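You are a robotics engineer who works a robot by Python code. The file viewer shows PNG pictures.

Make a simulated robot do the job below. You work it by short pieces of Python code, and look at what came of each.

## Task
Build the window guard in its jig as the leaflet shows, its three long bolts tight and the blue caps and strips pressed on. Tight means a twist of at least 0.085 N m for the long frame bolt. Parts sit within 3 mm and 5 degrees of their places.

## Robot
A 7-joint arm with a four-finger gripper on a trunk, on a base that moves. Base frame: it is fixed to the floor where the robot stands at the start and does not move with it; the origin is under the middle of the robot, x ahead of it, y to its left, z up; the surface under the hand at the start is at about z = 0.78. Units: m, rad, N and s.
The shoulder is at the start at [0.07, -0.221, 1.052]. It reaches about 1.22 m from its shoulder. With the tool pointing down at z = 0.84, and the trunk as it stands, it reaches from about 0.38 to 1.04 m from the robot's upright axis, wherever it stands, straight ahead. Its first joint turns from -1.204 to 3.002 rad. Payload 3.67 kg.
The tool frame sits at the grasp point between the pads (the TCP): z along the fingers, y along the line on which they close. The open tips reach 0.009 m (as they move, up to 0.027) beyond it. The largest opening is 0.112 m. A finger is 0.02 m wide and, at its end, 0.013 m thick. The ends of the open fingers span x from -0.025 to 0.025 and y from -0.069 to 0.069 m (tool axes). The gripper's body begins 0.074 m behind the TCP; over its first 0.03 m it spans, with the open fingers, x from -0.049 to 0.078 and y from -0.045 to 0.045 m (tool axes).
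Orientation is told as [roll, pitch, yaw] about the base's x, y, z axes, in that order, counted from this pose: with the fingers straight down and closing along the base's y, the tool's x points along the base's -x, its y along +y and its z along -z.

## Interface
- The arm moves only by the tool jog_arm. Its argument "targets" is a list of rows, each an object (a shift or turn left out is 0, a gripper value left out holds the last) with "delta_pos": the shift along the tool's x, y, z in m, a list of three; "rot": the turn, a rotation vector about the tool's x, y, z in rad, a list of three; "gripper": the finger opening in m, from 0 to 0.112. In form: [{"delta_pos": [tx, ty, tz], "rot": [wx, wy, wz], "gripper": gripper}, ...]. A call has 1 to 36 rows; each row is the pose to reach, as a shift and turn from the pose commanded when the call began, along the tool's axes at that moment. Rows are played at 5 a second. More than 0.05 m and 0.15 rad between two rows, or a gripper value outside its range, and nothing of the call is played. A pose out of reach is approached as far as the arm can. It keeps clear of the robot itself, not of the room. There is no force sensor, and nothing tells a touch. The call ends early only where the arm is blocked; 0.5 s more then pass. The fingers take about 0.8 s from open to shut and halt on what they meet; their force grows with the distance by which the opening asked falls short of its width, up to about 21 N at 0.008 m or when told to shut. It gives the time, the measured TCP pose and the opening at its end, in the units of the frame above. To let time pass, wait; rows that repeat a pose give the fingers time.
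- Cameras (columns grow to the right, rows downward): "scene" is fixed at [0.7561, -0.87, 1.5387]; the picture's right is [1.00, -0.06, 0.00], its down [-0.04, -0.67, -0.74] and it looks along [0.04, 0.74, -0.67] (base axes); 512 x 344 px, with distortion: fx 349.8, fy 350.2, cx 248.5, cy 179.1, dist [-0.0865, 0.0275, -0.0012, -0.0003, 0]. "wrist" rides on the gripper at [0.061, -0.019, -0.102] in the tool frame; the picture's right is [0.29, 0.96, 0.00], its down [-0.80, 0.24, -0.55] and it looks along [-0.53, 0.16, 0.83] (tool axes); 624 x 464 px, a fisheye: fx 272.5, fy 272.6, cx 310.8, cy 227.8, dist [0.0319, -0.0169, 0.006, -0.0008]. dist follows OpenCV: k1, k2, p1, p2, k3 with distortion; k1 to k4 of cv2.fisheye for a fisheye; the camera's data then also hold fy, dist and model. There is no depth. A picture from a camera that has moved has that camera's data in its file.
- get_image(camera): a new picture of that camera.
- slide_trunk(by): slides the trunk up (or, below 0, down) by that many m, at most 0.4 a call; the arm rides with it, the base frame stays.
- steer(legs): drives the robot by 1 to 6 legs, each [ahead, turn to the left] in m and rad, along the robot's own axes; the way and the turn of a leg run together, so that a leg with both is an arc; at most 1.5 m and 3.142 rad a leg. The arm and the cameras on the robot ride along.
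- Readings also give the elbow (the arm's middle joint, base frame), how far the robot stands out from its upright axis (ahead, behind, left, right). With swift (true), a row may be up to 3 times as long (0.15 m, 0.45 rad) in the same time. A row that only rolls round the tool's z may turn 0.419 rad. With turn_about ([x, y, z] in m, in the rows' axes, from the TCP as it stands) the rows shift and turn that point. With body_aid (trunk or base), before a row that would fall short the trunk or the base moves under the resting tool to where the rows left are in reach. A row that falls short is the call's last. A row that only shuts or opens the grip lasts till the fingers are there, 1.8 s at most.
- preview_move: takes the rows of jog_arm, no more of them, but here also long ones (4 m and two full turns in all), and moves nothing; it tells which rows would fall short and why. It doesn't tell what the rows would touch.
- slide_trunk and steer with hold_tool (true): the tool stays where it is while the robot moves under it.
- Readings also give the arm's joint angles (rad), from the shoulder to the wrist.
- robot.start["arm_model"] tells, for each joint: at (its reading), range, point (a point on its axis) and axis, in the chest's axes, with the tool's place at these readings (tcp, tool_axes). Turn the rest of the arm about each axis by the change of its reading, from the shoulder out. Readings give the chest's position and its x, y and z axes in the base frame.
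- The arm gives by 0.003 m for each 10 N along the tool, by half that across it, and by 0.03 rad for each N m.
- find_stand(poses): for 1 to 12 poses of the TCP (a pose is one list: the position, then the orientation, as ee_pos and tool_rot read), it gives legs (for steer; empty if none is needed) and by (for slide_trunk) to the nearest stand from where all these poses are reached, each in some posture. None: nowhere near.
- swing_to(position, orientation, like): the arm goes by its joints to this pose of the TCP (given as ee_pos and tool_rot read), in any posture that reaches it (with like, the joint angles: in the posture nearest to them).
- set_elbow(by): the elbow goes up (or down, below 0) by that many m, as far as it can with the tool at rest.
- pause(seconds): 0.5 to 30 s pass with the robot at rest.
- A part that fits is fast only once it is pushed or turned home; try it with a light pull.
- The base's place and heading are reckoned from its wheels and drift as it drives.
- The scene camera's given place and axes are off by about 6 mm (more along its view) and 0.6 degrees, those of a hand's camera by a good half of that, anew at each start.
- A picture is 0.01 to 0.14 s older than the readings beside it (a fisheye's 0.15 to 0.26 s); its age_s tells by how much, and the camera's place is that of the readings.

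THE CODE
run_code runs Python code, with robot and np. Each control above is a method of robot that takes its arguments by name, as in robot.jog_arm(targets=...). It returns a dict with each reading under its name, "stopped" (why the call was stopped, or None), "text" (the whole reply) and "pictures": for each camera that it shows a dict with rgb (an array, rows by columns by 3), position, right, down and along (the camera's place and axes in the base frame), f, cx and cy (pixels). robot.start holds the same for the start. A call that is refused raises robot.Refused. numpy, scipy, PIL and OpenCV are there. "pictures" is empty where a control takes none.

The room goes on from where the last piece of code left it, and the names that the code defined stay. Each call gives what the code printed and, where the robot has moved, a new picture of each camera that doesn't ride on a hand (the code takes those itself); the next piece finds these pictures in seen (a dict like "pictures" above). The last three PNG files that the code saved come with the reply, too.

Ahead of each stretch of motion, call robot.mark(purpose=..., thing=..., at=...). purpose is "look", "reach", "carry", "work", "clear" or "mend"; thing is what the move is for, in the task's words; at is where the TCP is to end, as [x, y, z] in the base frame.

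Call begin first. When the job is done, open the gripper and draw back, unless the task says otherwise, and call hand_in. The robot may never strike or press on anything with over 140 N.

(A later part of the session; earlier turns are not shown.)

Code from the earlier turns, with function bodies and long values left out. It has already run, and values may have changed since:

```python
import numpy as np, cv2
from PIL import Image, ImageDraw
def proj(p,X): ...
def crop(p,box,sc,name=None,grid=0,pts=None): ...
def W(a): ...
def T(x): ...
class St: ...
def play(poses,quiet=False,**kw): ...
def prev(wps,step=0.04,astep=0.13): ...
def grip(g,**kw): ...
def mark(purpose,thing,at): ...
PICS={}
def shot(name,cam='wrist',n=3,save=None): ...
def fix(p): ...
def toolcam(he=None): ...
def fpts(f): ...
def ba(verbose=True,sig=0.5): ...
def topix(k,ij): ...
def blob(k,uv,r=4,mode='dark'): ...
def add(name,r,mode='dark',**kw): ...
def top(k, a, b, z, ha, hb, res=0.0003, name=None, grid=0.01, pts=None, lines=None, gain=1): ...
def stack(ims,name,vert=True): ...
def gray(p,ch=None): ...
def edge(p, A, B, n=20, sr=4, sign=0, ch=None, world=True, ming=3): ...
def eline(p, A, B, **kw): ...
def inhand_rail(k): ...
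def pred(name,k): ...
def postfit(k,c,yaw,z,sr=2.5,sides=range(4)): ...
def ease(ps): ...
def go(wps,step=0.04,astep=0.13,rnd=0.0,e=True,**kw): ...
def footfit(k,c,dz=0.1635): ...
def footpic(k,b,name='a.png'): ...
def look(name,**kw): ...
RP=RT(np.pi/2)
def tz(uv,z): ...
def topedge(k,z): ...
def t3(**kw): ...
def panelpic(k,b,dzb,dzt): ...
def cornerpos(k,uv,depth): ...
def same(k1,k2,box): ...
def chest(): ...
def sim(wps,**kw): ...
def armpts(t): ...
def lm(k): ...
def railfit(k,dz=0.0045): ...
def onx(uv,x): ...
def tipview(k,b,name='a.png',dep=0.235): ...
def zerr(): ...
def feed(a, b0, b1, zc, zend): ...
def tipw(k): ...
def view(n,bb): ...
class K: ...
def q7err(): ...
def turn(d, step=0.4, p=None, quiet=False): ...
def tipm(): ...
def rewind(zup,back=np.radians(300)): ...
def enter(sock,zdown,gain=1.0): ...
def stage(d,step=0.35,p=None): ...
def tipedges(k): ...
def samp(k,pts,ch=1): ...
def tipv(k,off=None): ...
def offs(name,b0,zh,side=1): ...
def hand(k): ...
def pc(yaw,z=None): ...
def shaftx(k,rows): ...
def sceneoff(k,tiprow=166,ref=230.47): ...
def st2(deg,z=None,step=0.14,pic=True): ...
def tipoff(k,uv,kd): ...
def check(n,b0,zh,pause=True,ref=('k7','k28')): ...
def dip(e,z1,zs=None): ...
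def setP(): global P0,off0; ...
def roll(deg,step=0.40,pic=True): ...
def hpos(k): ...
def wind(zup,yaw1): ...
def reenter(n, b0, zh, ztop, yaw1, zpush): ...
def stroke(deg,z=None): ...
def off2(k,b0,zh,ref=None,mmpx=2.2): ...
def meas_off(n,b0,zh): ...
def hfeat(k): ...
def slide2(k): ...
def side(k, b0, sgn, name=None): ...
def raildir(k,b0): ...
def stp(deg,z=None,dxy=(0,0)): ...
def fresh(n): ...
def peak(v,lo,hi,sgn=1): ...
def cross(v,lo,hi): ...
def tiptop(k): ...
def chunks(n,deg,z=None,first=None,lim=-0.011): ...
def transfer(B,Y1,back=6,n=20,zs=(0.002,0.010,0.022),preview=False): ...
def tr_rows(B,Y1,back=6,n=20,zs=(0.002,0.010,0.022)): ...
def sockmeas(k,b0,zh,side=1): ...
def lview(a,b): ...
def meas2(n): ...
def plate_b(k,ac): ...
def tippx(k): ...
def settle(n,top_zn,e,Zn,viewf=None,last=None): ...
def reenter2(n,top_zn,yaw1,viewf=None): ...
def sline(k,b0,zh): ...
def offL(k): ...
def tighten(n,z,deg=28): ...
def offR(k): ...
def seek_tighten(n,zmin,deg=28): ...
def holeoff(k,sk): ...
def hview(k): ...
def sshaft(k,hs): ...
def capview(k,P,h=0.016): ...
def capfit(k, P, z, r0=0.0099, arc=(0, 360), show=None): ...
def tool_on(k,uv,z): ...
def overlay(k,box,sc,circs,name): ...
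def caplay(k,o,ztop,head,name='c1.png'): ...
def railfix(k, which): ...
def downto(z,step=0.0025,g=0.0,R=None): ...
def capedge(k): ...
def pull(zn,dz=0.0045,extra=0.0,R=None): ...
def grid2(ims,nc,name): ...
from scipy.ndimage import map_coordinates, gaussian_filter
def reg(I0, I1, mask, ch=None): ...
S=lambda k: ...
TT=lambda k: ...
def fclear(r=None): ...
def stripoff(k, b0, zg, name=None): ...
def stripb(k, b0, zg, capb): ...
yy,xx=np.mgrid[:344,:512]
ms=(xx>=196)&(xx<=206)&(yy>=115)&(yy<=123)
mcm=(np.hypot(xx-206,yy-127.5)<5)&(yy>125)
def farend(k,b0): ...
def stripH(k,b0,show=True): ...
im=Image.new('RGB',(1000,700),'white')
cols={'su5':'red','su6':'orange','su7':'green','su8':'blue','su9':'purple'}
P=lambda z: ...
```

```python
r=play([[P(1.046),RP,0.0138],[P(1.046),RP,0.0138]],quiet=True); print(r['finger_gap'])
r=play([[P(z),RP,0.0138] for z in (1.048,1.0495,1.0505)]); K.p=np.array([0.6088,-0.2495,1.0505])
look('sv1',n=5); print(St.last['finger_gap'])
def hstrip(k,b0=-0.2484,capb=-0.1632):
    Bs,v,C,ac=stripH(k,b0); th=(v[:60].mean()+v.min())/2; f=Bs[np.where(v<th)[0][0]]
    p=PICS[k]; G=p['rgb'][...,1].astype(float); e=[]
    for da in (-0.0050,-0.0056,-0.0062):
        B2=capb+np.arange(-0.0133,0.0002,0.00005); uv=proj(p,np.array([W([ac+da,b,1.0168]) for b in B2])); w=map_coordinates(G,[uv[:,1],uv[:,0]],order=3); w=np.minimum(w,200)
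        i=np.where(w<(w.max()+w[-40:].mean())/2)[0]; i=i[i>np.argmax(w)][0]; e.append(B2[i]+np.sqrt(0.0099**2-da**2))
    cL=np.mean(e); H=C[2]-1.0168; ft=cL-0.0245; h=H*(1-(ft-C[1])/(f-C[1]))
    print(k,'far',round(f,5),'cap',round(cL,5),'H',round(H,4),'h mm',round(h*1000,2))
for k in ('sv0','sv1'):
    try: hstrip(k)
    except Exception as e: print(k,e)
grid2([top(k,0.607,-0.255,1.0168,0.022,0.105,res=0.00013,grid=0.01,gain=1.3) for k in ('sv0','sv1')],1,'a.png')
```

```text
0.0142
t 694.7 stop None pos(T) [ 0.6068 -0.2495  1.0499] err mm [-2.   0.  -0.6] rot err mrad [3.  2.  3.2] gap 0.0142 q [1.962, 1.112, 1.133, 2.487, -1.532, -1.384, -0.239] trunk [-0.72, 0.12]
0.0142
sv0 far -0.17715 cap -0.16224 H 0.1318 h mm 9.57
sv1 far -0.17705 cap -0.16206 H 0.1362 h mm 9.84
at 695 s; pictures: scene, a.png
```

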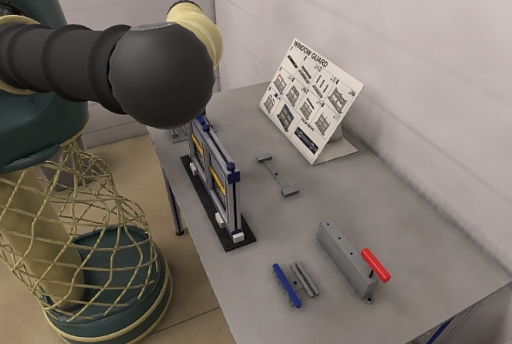

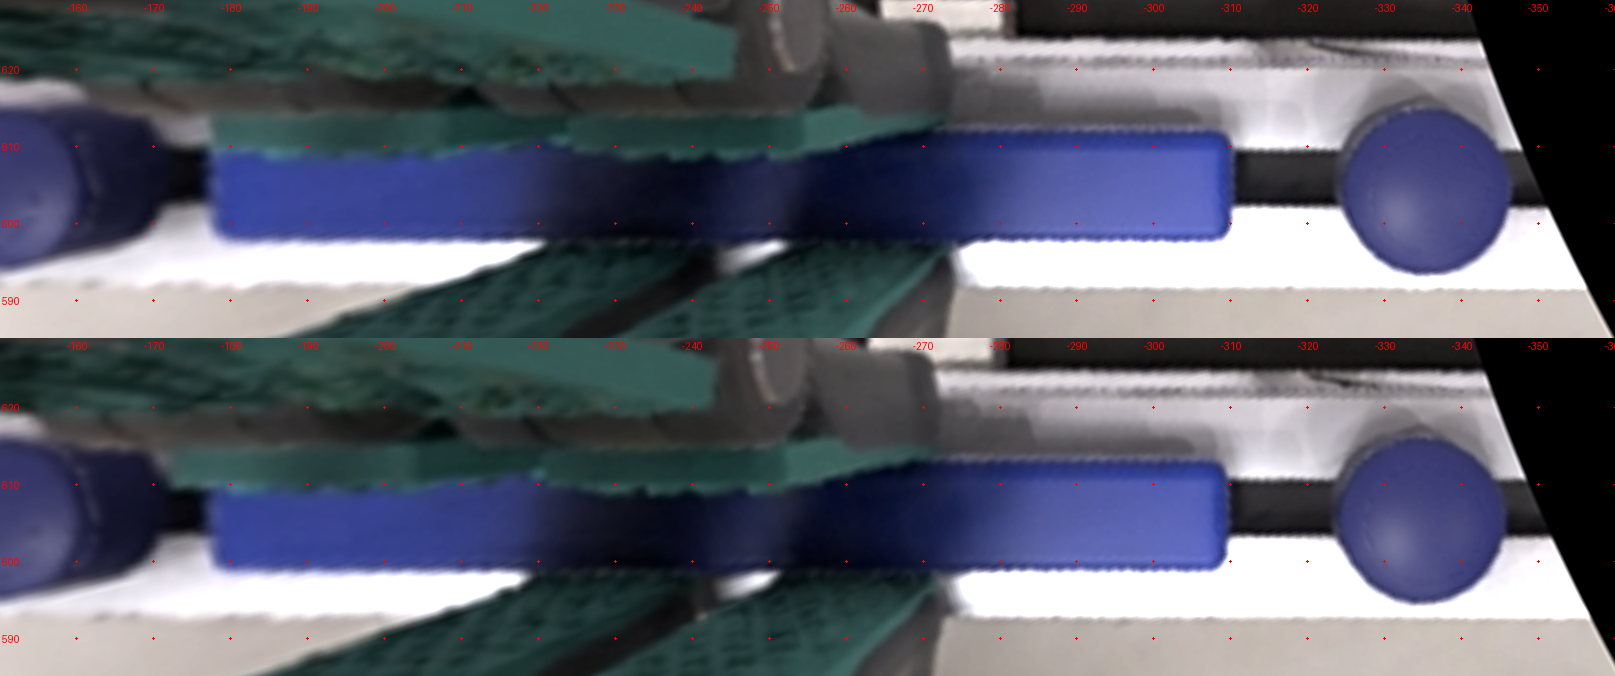

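```python
mark('clear','blue strip',[0.6088,-0.2495,1.066])
r=play([[P(1.0505),RP,0.024],[P(1.060),RP,0.024],[W([0.6088,-0.245,1.068]),RP,0.020]],quiet=True)
shot('ssv2','scene',n=8); print('scene strip',reg(S('ssu9'),S('ssv2'),ms),'cap',reg(S('ssu9'),S('ssv2'),mcm))
mark('work','blue cap',[0.6088,-0.1645,1.0567])
def presscap(b):
    Q=lambda z:[0.6088,b,z]
    go([(Q(1.069),RP,0.0),(Q(1.061),RP,0.0)],rnd=0.006,quiet=True)
    return play([[W(Q(z)),RP,0.0] for z in (1.056,1.051,1.047)])
r=presscap(-0.1645)
```

```text
scene strip [-0.071 -0.113] cap [-0.036  0.026]
t 698.9 stop None pos(T) [ 0.6063 -0.164   1.0563] err mm [-2.5  0.5  9.3] rot err mrad [ 6.  -4.   1.2] gap 0.0 q [1.936, 0.887, 1.187, 2.466, -1.503, -1.33, -0.045] trunk [-0.72, 0.12]
at 699 s; pictures: scene
```

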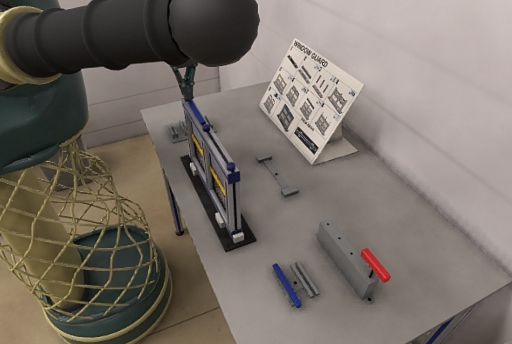

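```python
shot('ssv3','scene',n=8)
grid2([crop(PICS[k],(185,100,220,138),12) for k in ('ssu8','ssu9','ssv2','ssv3')],4,'a.png')
ms2=(xx>=198)&(xx<=206)&(yy>=119)&(yy<=123)
for k in ('ssu8','ssv2','ssv3'): print(k,reg(S('ssu9'),S(k),ms2),reg(S('ssu9'),S(k),mcm))
```

```text
ssu8 [-0.003  0.017] [-0.002  0.005]
ssv2 [-0.025 -0.005] [-0.036  0.026]
ssv3 [-0.016  0.027] [-0.039  0.021]
at 699 s; pictures: a.png
```

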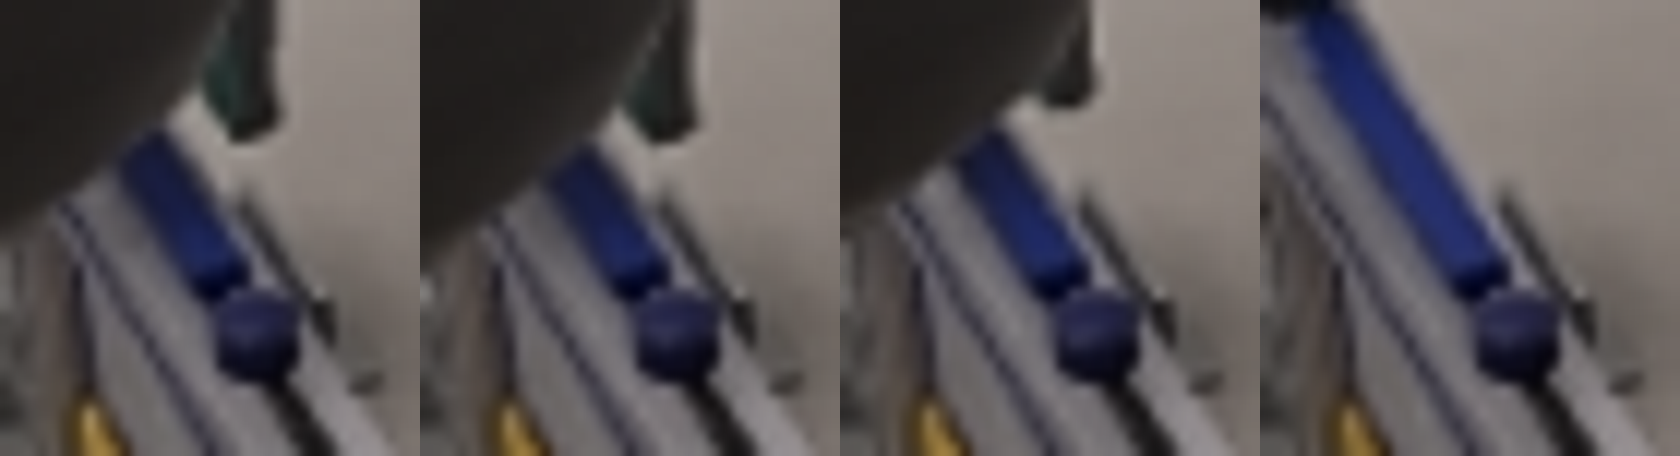

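```python
mark('work','blue cap',[0.6088,-0.3347,1.0567])
play([[W([0.6088,-0.1645,z]),RP,0.0] for z in (1.058,1.067)],quiet=True)
go([([0.6088,-0.175,1.072],RP,0.0),([0.6088,-0.3347,1.072],RP,0.0),([0.6088,-0.3347,1.061],RP,0.0)],rnd=0.008,quiet=True)
r=play([[W([0.6088,-0.3347,z]),RP,0.0] for z in (1.056,1.051,1.047)])
mark('reach','blue strip',[0.658,-0.7045,0.818])
play([[W([0.6088,-0.3347,z]),RP,0.0] for z in (1.058,1.068)],quiet=True)
wps=[([0.612,-0.345,1.082],RP,0.0),([0.645,-0.58,1.078],RP,0.030),([0.660,-0.695,0.97],RP,0.030),([0.6598,-0.7055,0.885],RP,0.030)]
r=go(wps,rnd=0.04)
look('sw1',n=5); shot('ssw1','scene',n=8)
print('middle cap shift',reg(S('ssv3'),S('ssw1'),mcm))
top('sw1',0.67,-0.704,0.7985,0.04,0.08,res=0.00012,grid=0.01,name='b.png',gain=1.3)
```

```text
t 702.4 stop None pos(T) [ 0.6056 -0.3341  1.0552] err mm [-3.2  0.6  8.2] rot err mrad [ 3.  -2.   1.2] gap 0.0 q [2.011, 1.33, 1.11, 2.464, -1.534, -1.468, -0.463] trunk [-0.72, 0.12]
t 707.5 stop None pos(T) [ 0.6587 -0.7052  0.887 ] err mm [-1.1  0.3  2. ] rot err mrad [ 0.  -1.   2.2] gap 0.0301 q [1.93, 1.669, 0.925, 1.883, -1.707, -1.309, -1.326] trunk [-0.72, 0.12]
middle cap shift [ 0.037 -0.027]
at 708 s; pictures: scene, b.png
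```

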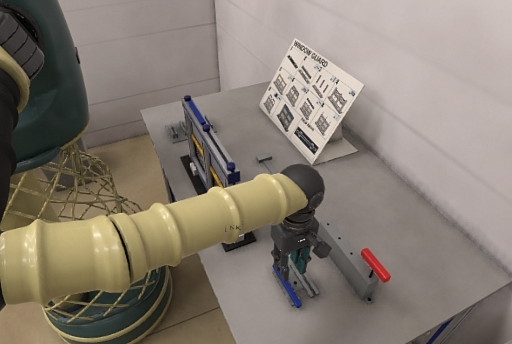

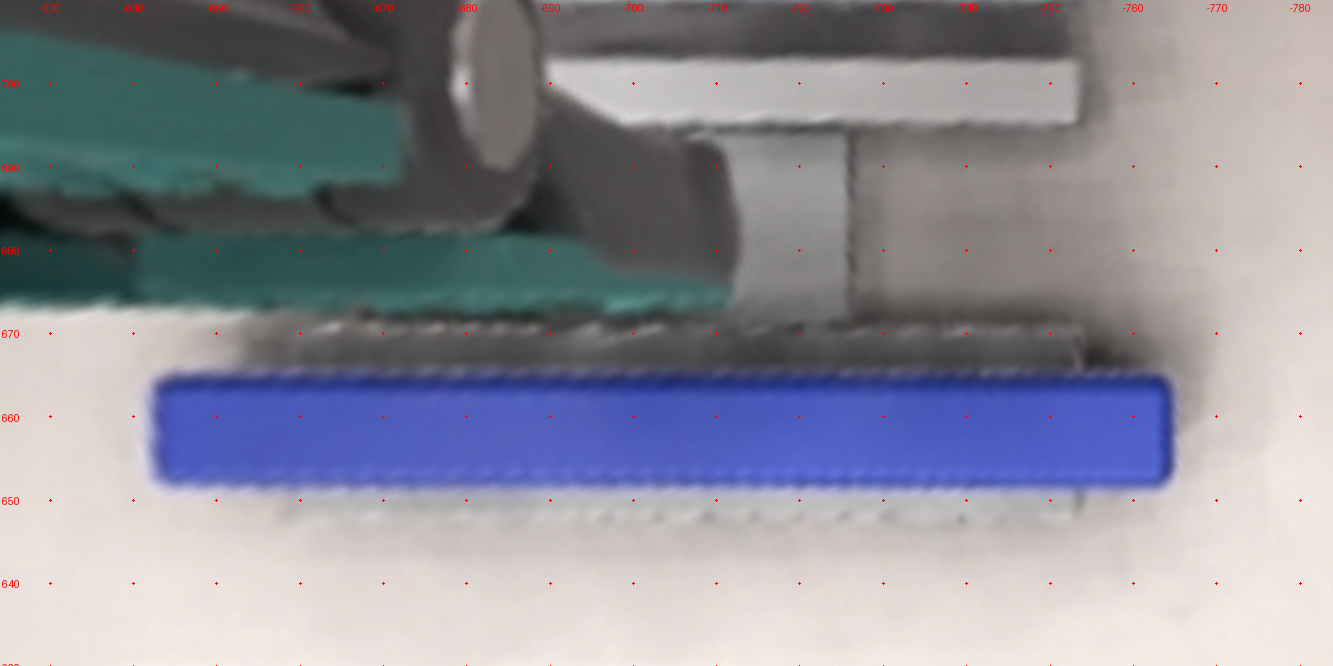

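```python
r=go([([0.6600,-0.7052,0.84],RP,0.028),([0.6600,-0.7052,0.8177],RP,0.028)])
r=grip(0.0)
look('sw2',n=5)
grid2([top('su2',0.7075,-0.704,0.7985,0.02,0.08,res=0.00012,grid=0.01,gain=1.3),top('sw2',0.658,-0.704,0.7985,0.02,0.08,res=0.00012,grid=0.01,gain=1.3)],1,'a.png')
grid2([crop(PICS[k],(260,40,400,300),4) for k in ['su2','sw2']],2,'b.png')
```

```text
t 709.3 stop None pos(T) [ 0.6584 -0.7051  0.8165] err mm [-1.6  0.1 -1.2] rot err mrad [-0.   1.   2.2] gap 0.028 q [1.864, 1.604, 0.817, 1.812, -1.702, -1.127, -1.33] trunk [-0.72, 0.12]
t 710.0 stop None pos(T) [ 0.6581 -0.7051  0.8168] err mm [-1.9  0.1 -0.9] rot err mrad [1.  1.  2.2] gap 0.014 q [1.866, 1.606, 0.82, 1.82, -1.709, -1.134, -1.321] trunk [-0.72, 0.12]
at 710 s; pictures: scene, a.png, b.png
```

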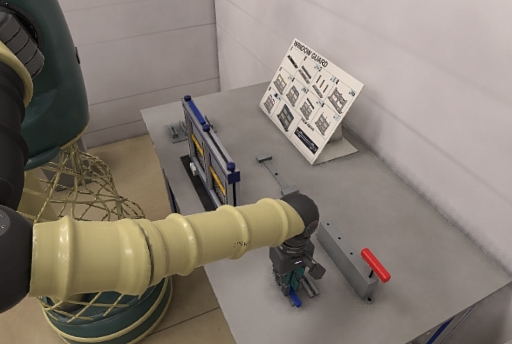

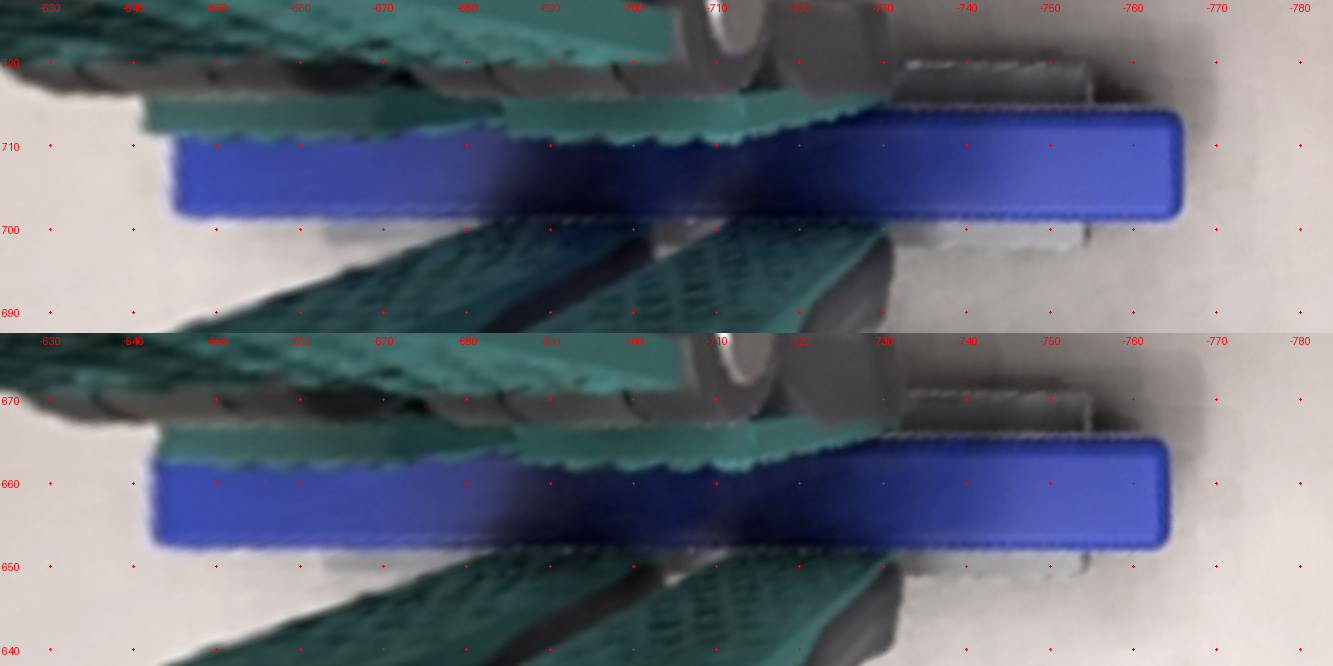

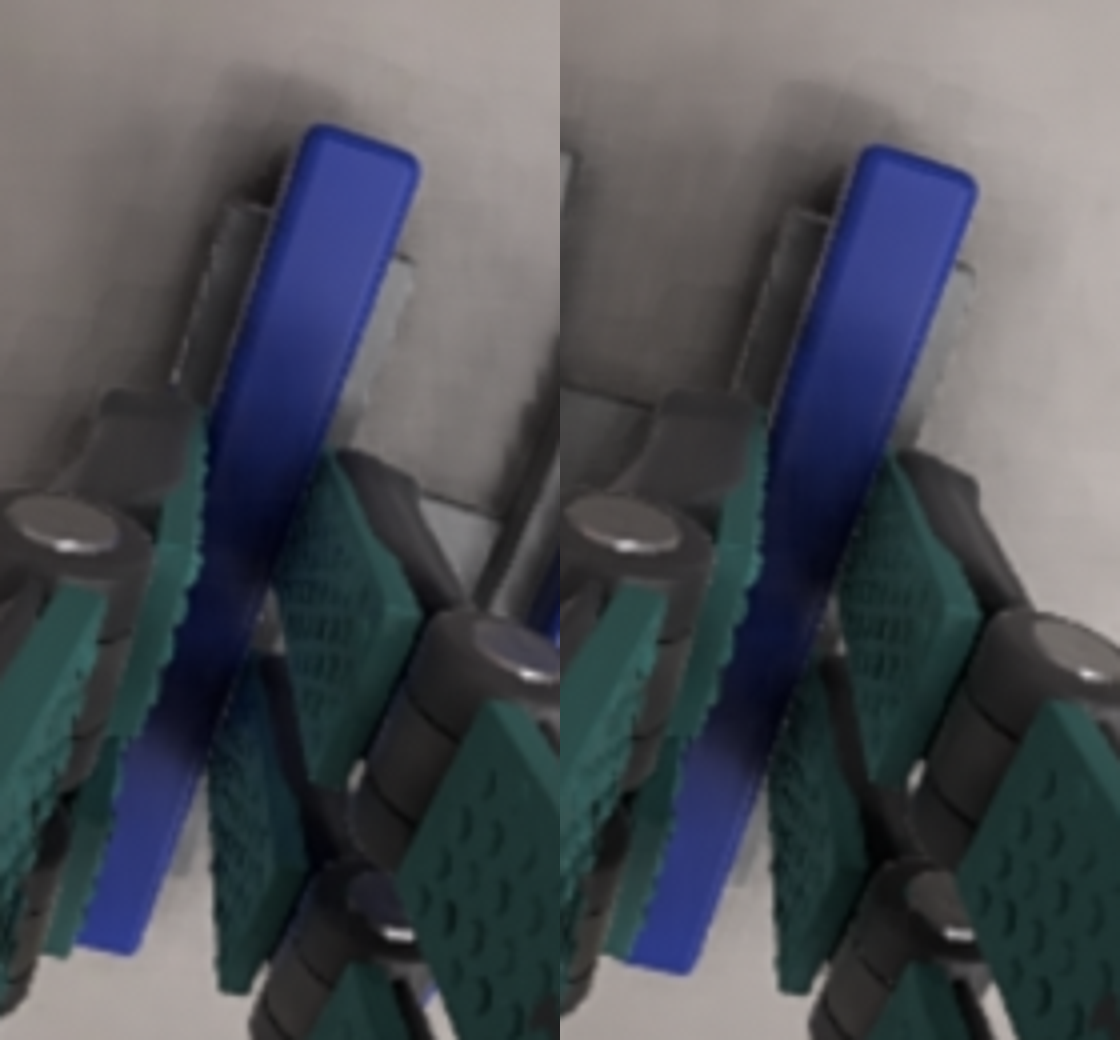

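```python
mark('carry','blue strip',[0.6083,-0.4218,1.046])
wps=[([0.6600,-0.7052,0.835],RP,0.0),([0.6600,-0.7052,0.88],RP,0.0),([0.635,-0.64,1.092],RP,0.0),([0.6083,-0.44,1.094],RP,0.0),([0.6083,-0.4218,1.08],RP,0.0),([0.6083,-0.4218,1.057],RP,0.0)]
r=go(wps,rnd=0.03); K.p=np.array([0.6083,-0.4218,1.057])
look('sw3',n=5); stripoff('sw3',-0.4187,0.0192,'a.png'); stripb('sw3',-0.4187,0.0192,-0.5036)
```

```text
t 714.5 stop None pos(T) [ 0.6061 -0.4204  1.0562] err mm [-2.2  1.4 -0.8] rot err mrad [1.  1.  2.2] gap 0.014 q [2.063, 1.524, 1.08, 2.407, -1.553, -1.555, -0.695] trunk [-0.72, 0.12]
{'near': array([0.6   , 0.6135]), 'far': array([0.6   , 0.6109]), 'slot': array([0.6031, 0.6104])} strip centre - slot centre mm -0.75
end -0.4808 cap -0.5043 dia 0.0203 gap mm 23.45
at 715 s; pictures: scene, a.png
```

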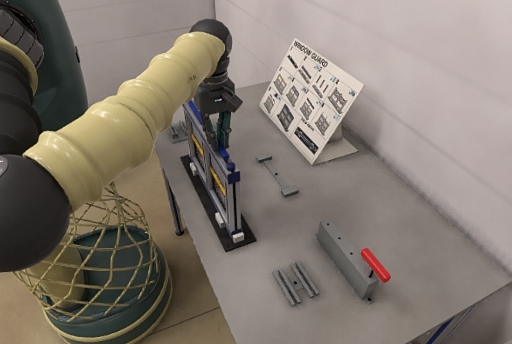

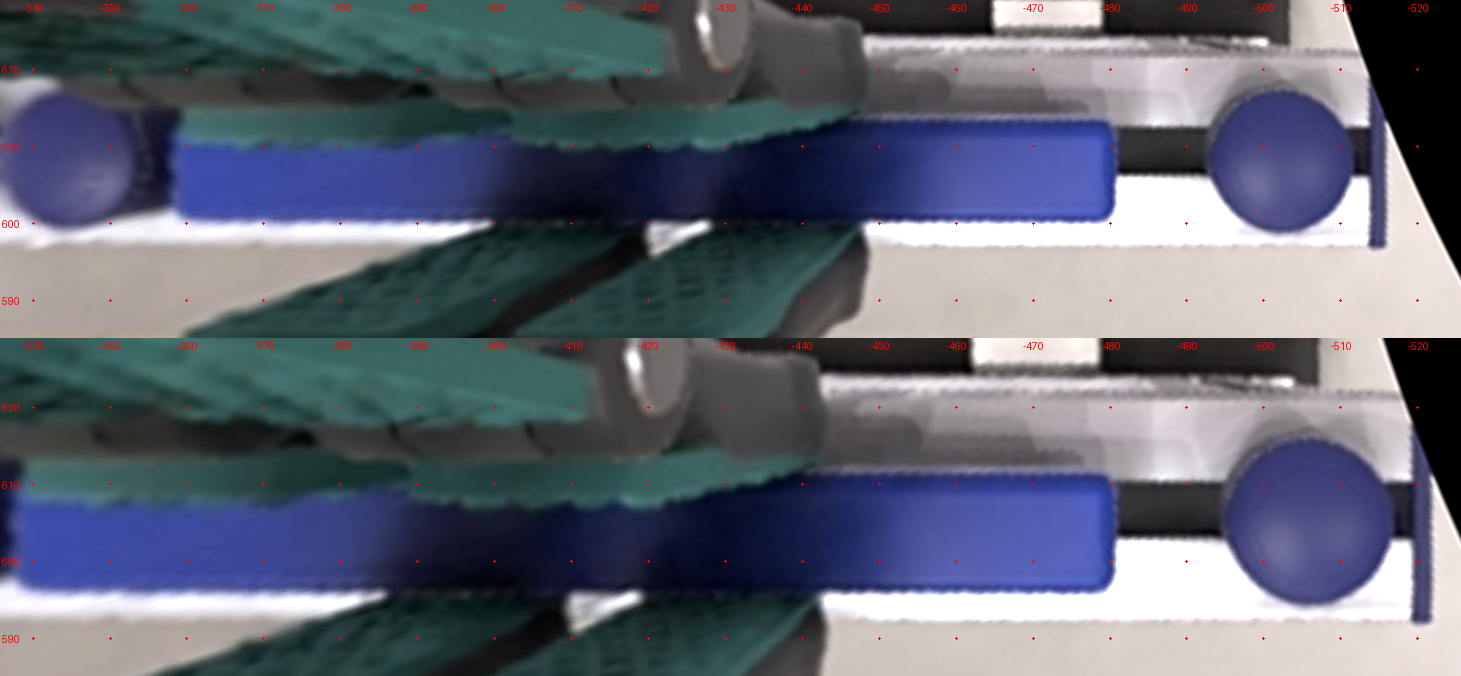

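```python
P=lambda z:W([0.6086,-0.4218,z])
r=play([[P(z),RP,0.0] for z in (1.054,1.051,1.0485)])
r=play([[P(1.0485),RP,0.024],[P(1.055),RP,0.026],[P(1.061),RP,0.026]]); K.p=np.array([0.6086,-0.4218,1.061])
look('sw4',n=5); shot('ssw4','scene',n=8)
hstrip('sw4',-0.4187,-0.3335); stripb('sw4',-0.4187,0.035,-0.5036)
grid2([top('su9',0.607,-0.255,1.0168,0.022,0.105,res=0.00013,grid=0.01,gain=1.3),top('sw4',0.607,-0.4253,1.0168,0.022,0.105,res=0.00013,grid=0.01,gain=1.3)],1,'a.png')
crop(PICS['ssw4'],(195,120,245,180),14,'b.png')
```

```text
t 716.1 stop None pos(T) [ 0.6068 -0.4213  1.0494] err mm [-1.8  0.5  0.9] rot err mrad [1.  1.  2.2] gap 0.014 q [2.056, 1.524, 1.072, 2.407, -1.567, -1.543, -0.695] trunk [-0.72, 0.12]
t 717.6 stop None pos(T) [ 0.606  -0.4207  1.0597] err mm [-2.6  1.1 -1.3] rot err mrad [5.  0.  3.2] gap 0.0257 q [2.073, 1.525, 1.082, 2.409, -1.545, -1.56, -0.695] trunk [-0.72, 0.12]
sw4 far -0.3477 cap -0.33344 H 0.1458 h mm 11.23
end -0.4805 cap -0.5039 dia 0.0202 gap mm 23.4
at 718 s; pictures: scene, a.png, b.png
```

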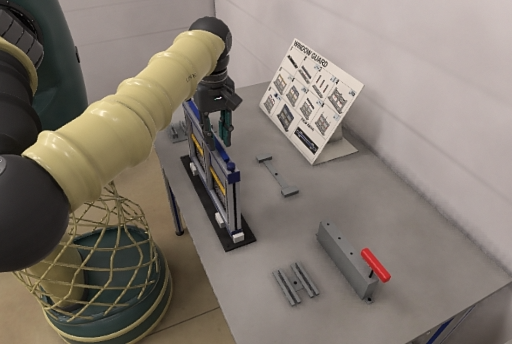

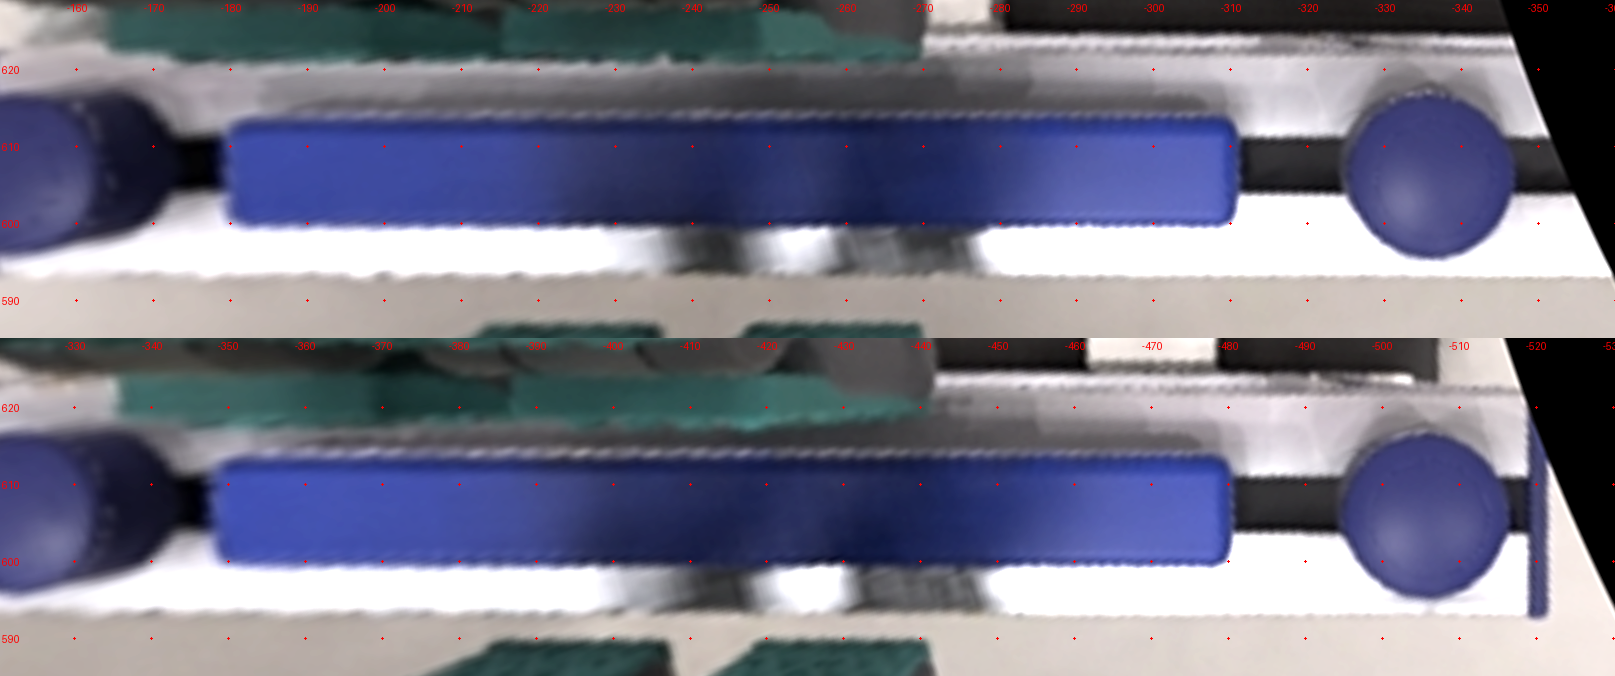

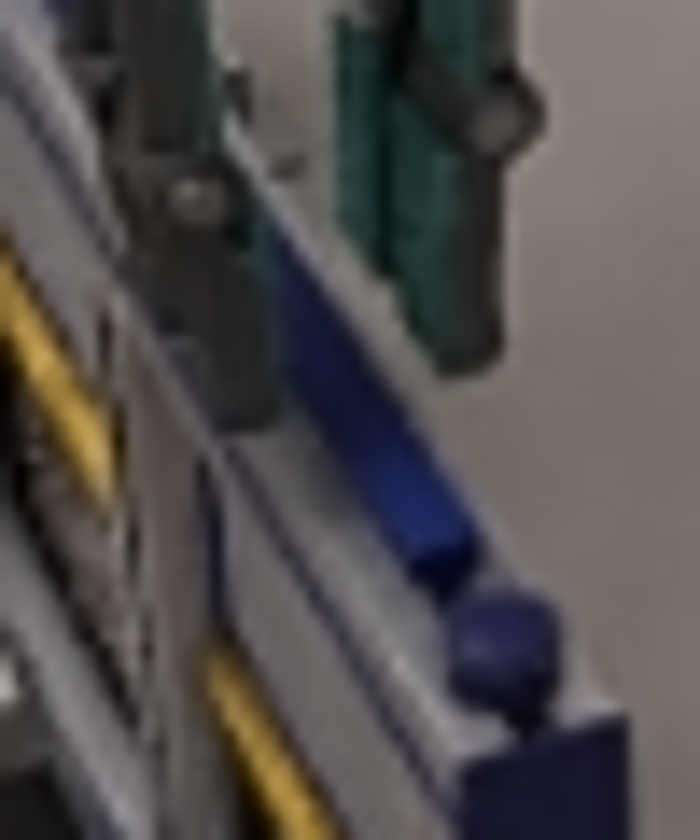

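```python
mark('work','blue strip',[0.6092,-0.4198,1.0525])
P=lambda z:W([0.6092,-0.4198,z])
r=play([[P(1.061),RP,0.0],[P(1.056),RP,0.0],[P(1.051),RP,0.0],[P(1.046),RP,0.0],[P(1.0425),RP,0.0]])
r=play([[P(1.052),RP,0.0],[W([0.6088,-0.4205,1.061]),RP,0.0],[W([0.6088,-0.4205,1.061]),RP,0.026]]); K.p=np.array([0.6088,-0.4205,1.061])
look('sw5',n=5); shot('ssw5','scene',n=8)
hstrip('sw5',-0.4187,-0.3335); stripb('sw5',-0.4187,0.035,-0.5036)
ms3=(xx>=221)&(xx<=230)&(yy>=152)&(yy<=161)
print('scene strip shift',reg(S('ssw4'),S('ssw5'),ms3),'right cap vs pressed',reg(S('scq4'),S('ssw5'),(np.hypot(xx-230.5,yy-166)<5.8)&(xx>229)&(yy<169)&(yy>163)))
grid2([top('su9',0.607,-0.255,1.0168,0.022,0.105,res=0.00013,grid=0.01,gain=1.3),top('sw5',0.607,-0.4253,1.0168,0.022,0.105,res=0.00013,grid=0.01,gain=1.3)],1,'a.png')
```

```text
t 719.3 stop None pos(T) [ 0.606  -0.4193  1.0525] err mm [-3.2  0.5 10. ] rot err mrad [ 1.  -4.   3.2] gap 0.0001 q [2.063, 1.518, 1.07, 2.407, -1.562, -1.546, -0.691] trunk [-0.72, 0.12]
t 720.3 stop None pos(T) [ 0.6075 -0.4189  1.0605] err mm [-1.3  1.6 -0.5] rot err mrad [4.  0.  3.2] gap 0.026 q [2.08, 1.52, 1.077, 2.409, -1.541, -1.562, -0.691] trunk [-0.72, 0.12]
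sw5 far -0.3492 cap -0.33329 H 0.1468 h mm 9.69
end -0.4808 cap -0.504 dia 0.02 gap mm 23.2
scene strip shift [-0.022  0.412] right cap vs pressed [-0.067 -0.504]
at 721 s; pictures: scene, a.png
```

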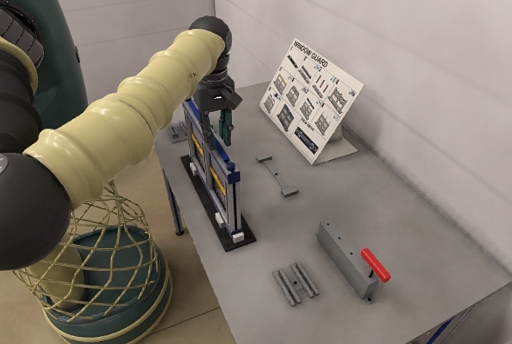

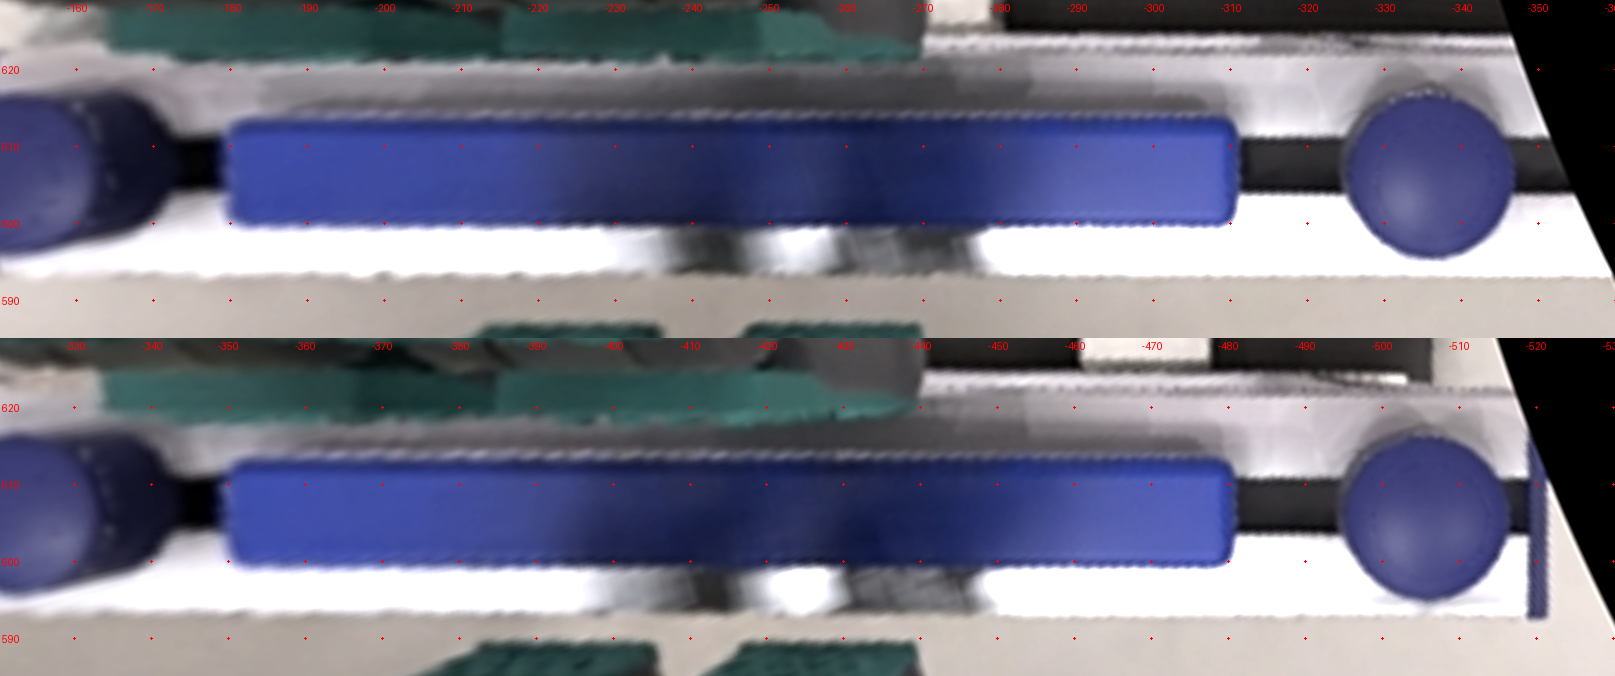

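```python
ks=['scq4','scr1','scr2','scs6','sct6','ssu8','ssv3','ssw5']
ims=[]
for k in ks:
    im=crop(PICS[k],(220,155,244,180),16); im=Image.fromarray(np.clip(np.array(im).astype(float)*1.8,0,255).astype(np.uint8)); d=ImageDraw.Draw(im); d.text((3,3),k,fill=(255,255,0))
    for y in (161.3,170.6): d.line([0,(y+0.5-155)*16,40,(y+0.5-155)*16],fill=(255,0,0)); d.line([300,(y+0.5-155)*16,384,(y+0.5-155)*16],fill=(255,0,0))
    ims.append(im)
grid2(ims,4,'a.png')
def vedge(k,xs,y0,y1):
    R_=PICS[k]['rgb'][...,0].astype(float); out=[]
    for x in xs:
        ys=np.arange(y0,y1,0.02); v=map_coordinates(R_,[ys,np.full_like(ys,x)],order=3); v=(v/255)**1.0
        g=np.abs(np.gradient(v)); w=np.maximum(g-0.5*g.max(),0); out.append((w*ys).sum()/w.sum())
    return np.round(out,2)
for k in ks: print(k,'top',vedge(k,[231,232,233],159,164),'bottom',vedge(k,[228.5,229.5],168,172.5))
```

```text
scq4 top [161.67 161.91 162.23] bottom [170.51 170.57]
scr1 top [161.35 161.45 161.75] bottom [169.99 170.44]
scr2 top [161.65 161.91 162.22] bottom [170.54 170.57]
scs6 top [161.61 161.87 162.2 ] bottom [170.44 170.53]
sct6 top [161.6  161.84 162.29] bottom [170.44 170.54]
ssu8 top [161.6  161.89 162.23] bottom [170.43 170.54]
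ssv3 top [161.61 161.8  162.26] bottom [170.45 170.55]
ssw5 top [161.64 161.87 162.21] bottom [170.44 170.54]
at 721 s; pictures: a.png
```

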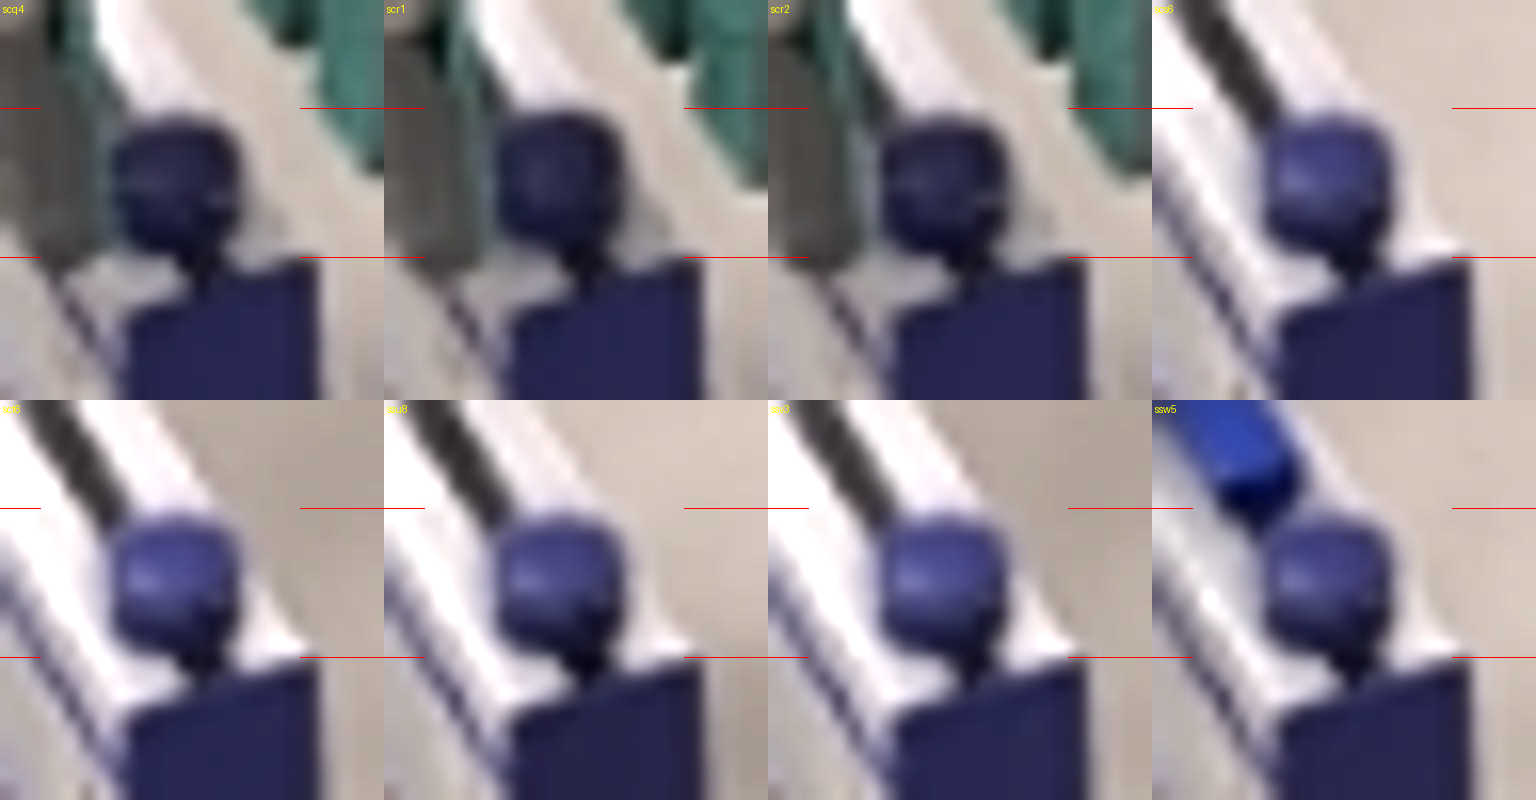

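```python
wps=[([0.607,-0.42,1.10],RP,0.06),([0.54,-0.40,1.19],RP,0.09)]
prev(wps)
mark('clear','window guard',[0.54,-0.40,1.19])
r=go(wps,rnd=0.03)
look('fin',n=5); shot('sfin','scene',n=8)
Image.fromarray(np.clip(PICS['fin']['rgb'],0,255).astype(np.uint8)).resize((1248,928),Image.LANCZOS).save('a.png')
crop(PICS['sfin'],(140,70,420,320),5,'b.png')
top('fin',0.607,-0.3335,1.022,0.035,0.21,res=0.00028,grid=0.02,gain=1.2,name='c.png')
```

```text
every row is in reach
t 722.1 stop None pos(T) [ 0.5382 -0.3974  1.1892] err mm [-1.8  2.6 -0.8] rot err mrad [ 3.  -4.   2.2] gap 0.0899 q [2.299, 1.555, 1.248, 2.51, -1.234, -1.792, -0.581] trunk [-0.72, 0.12]
at 723 s; pictures: scene, a.png, b.png, c.png
```

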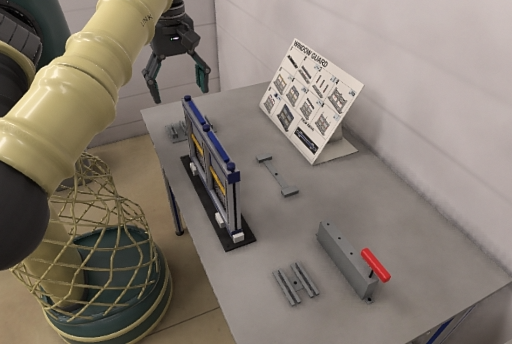

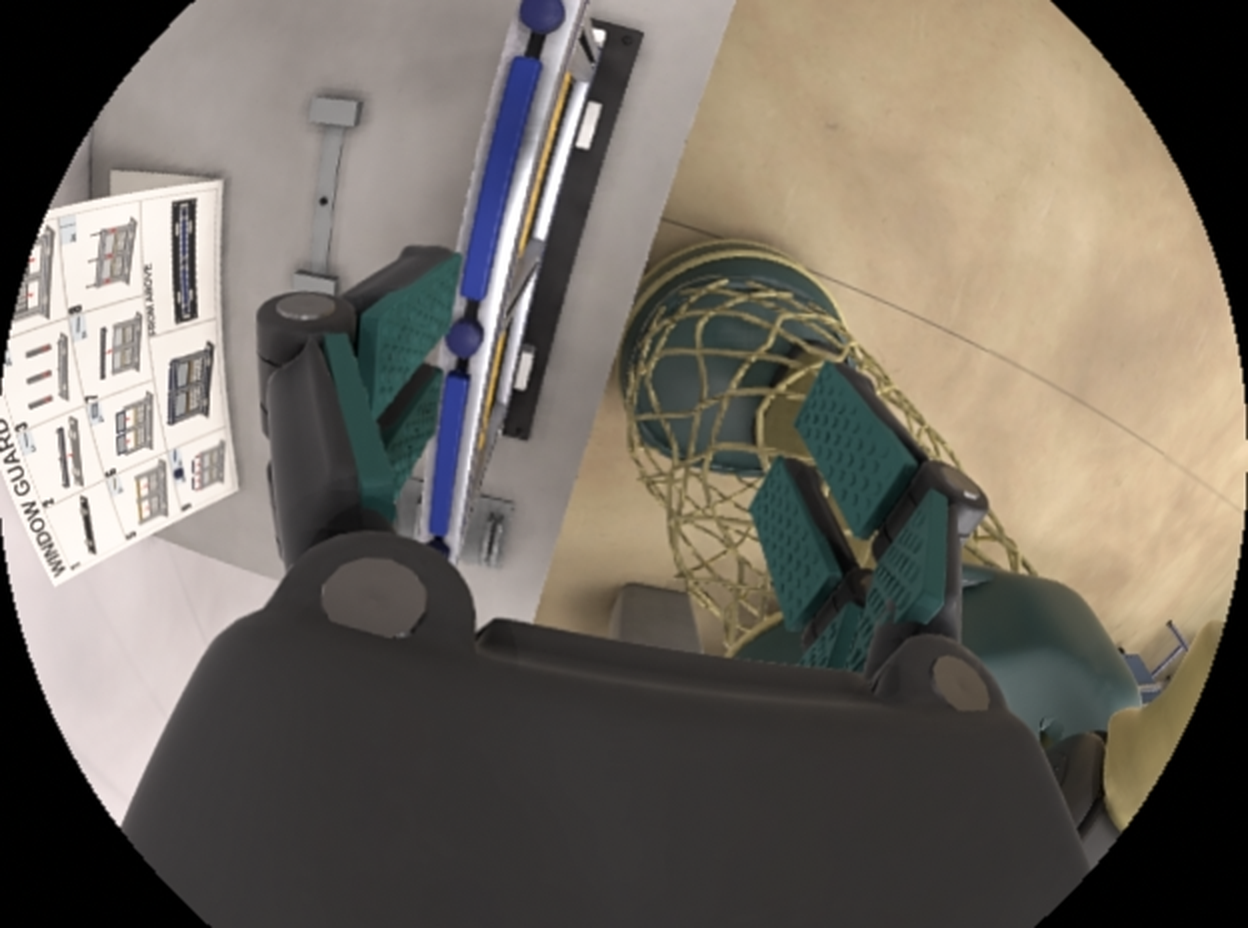

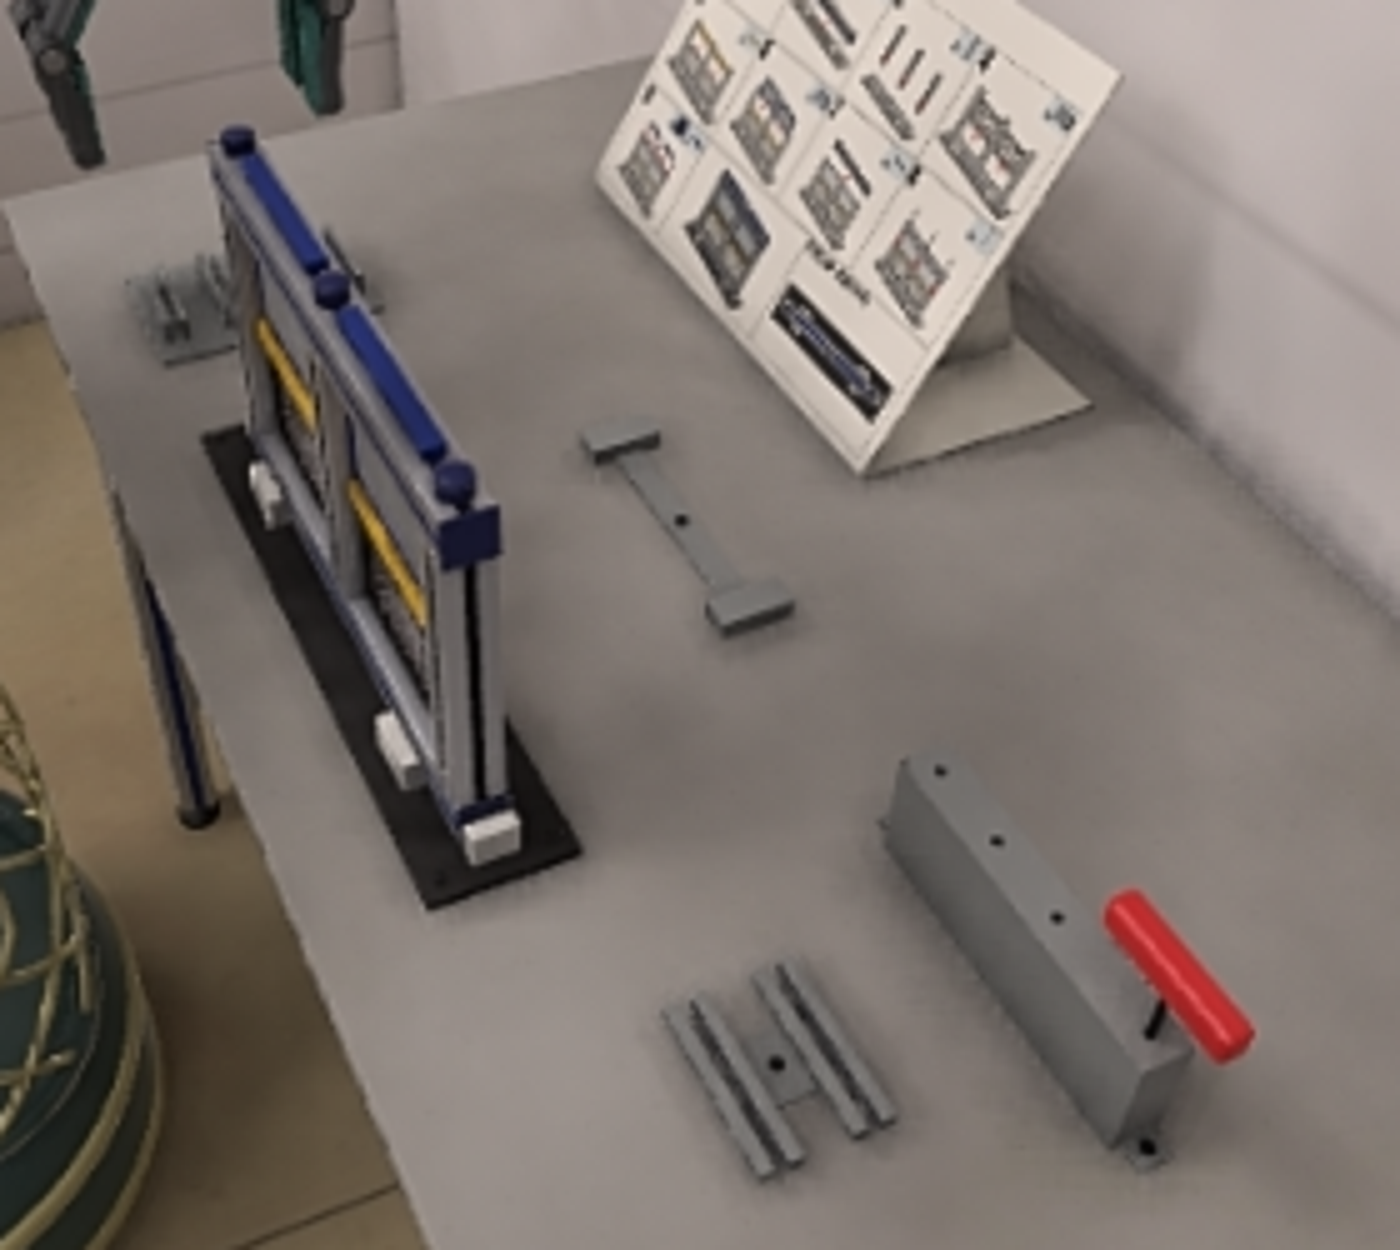

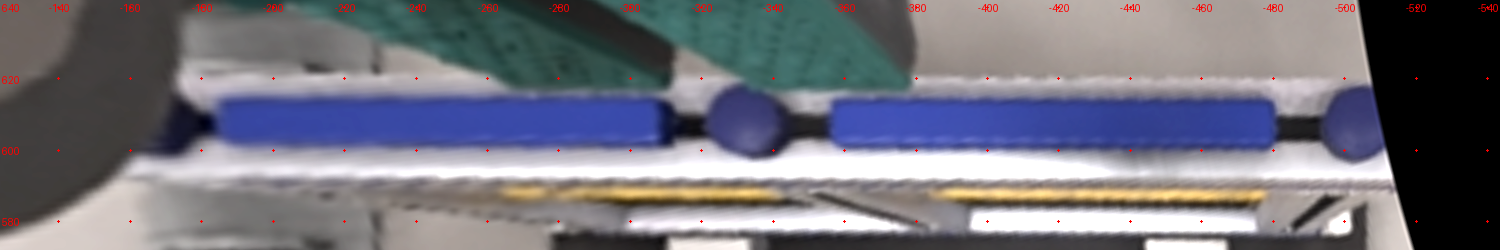

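```python
A=robot.start['pictures']['scene']['rgb']
a=Image.fromarray(np.asarray(A).astype(np.uint8)).crop((130,20,512,344)).resize((955,810),Image.LANCZOS)
b=Image.fromarray(np.clip(PICS['sfin']['rgb'],0,255).astype(np.uint8)).crop((130,20,512,344)).resize((955,810),Image.LANCZOS)
grid2([a,b],2,'a.png')
print('right cap top edge',vedge('sfin',[231,232,233],159,164))
```

```text
right cap top edge [161.66 161.9  162.22]
at 723 s; pictures: a.png
```

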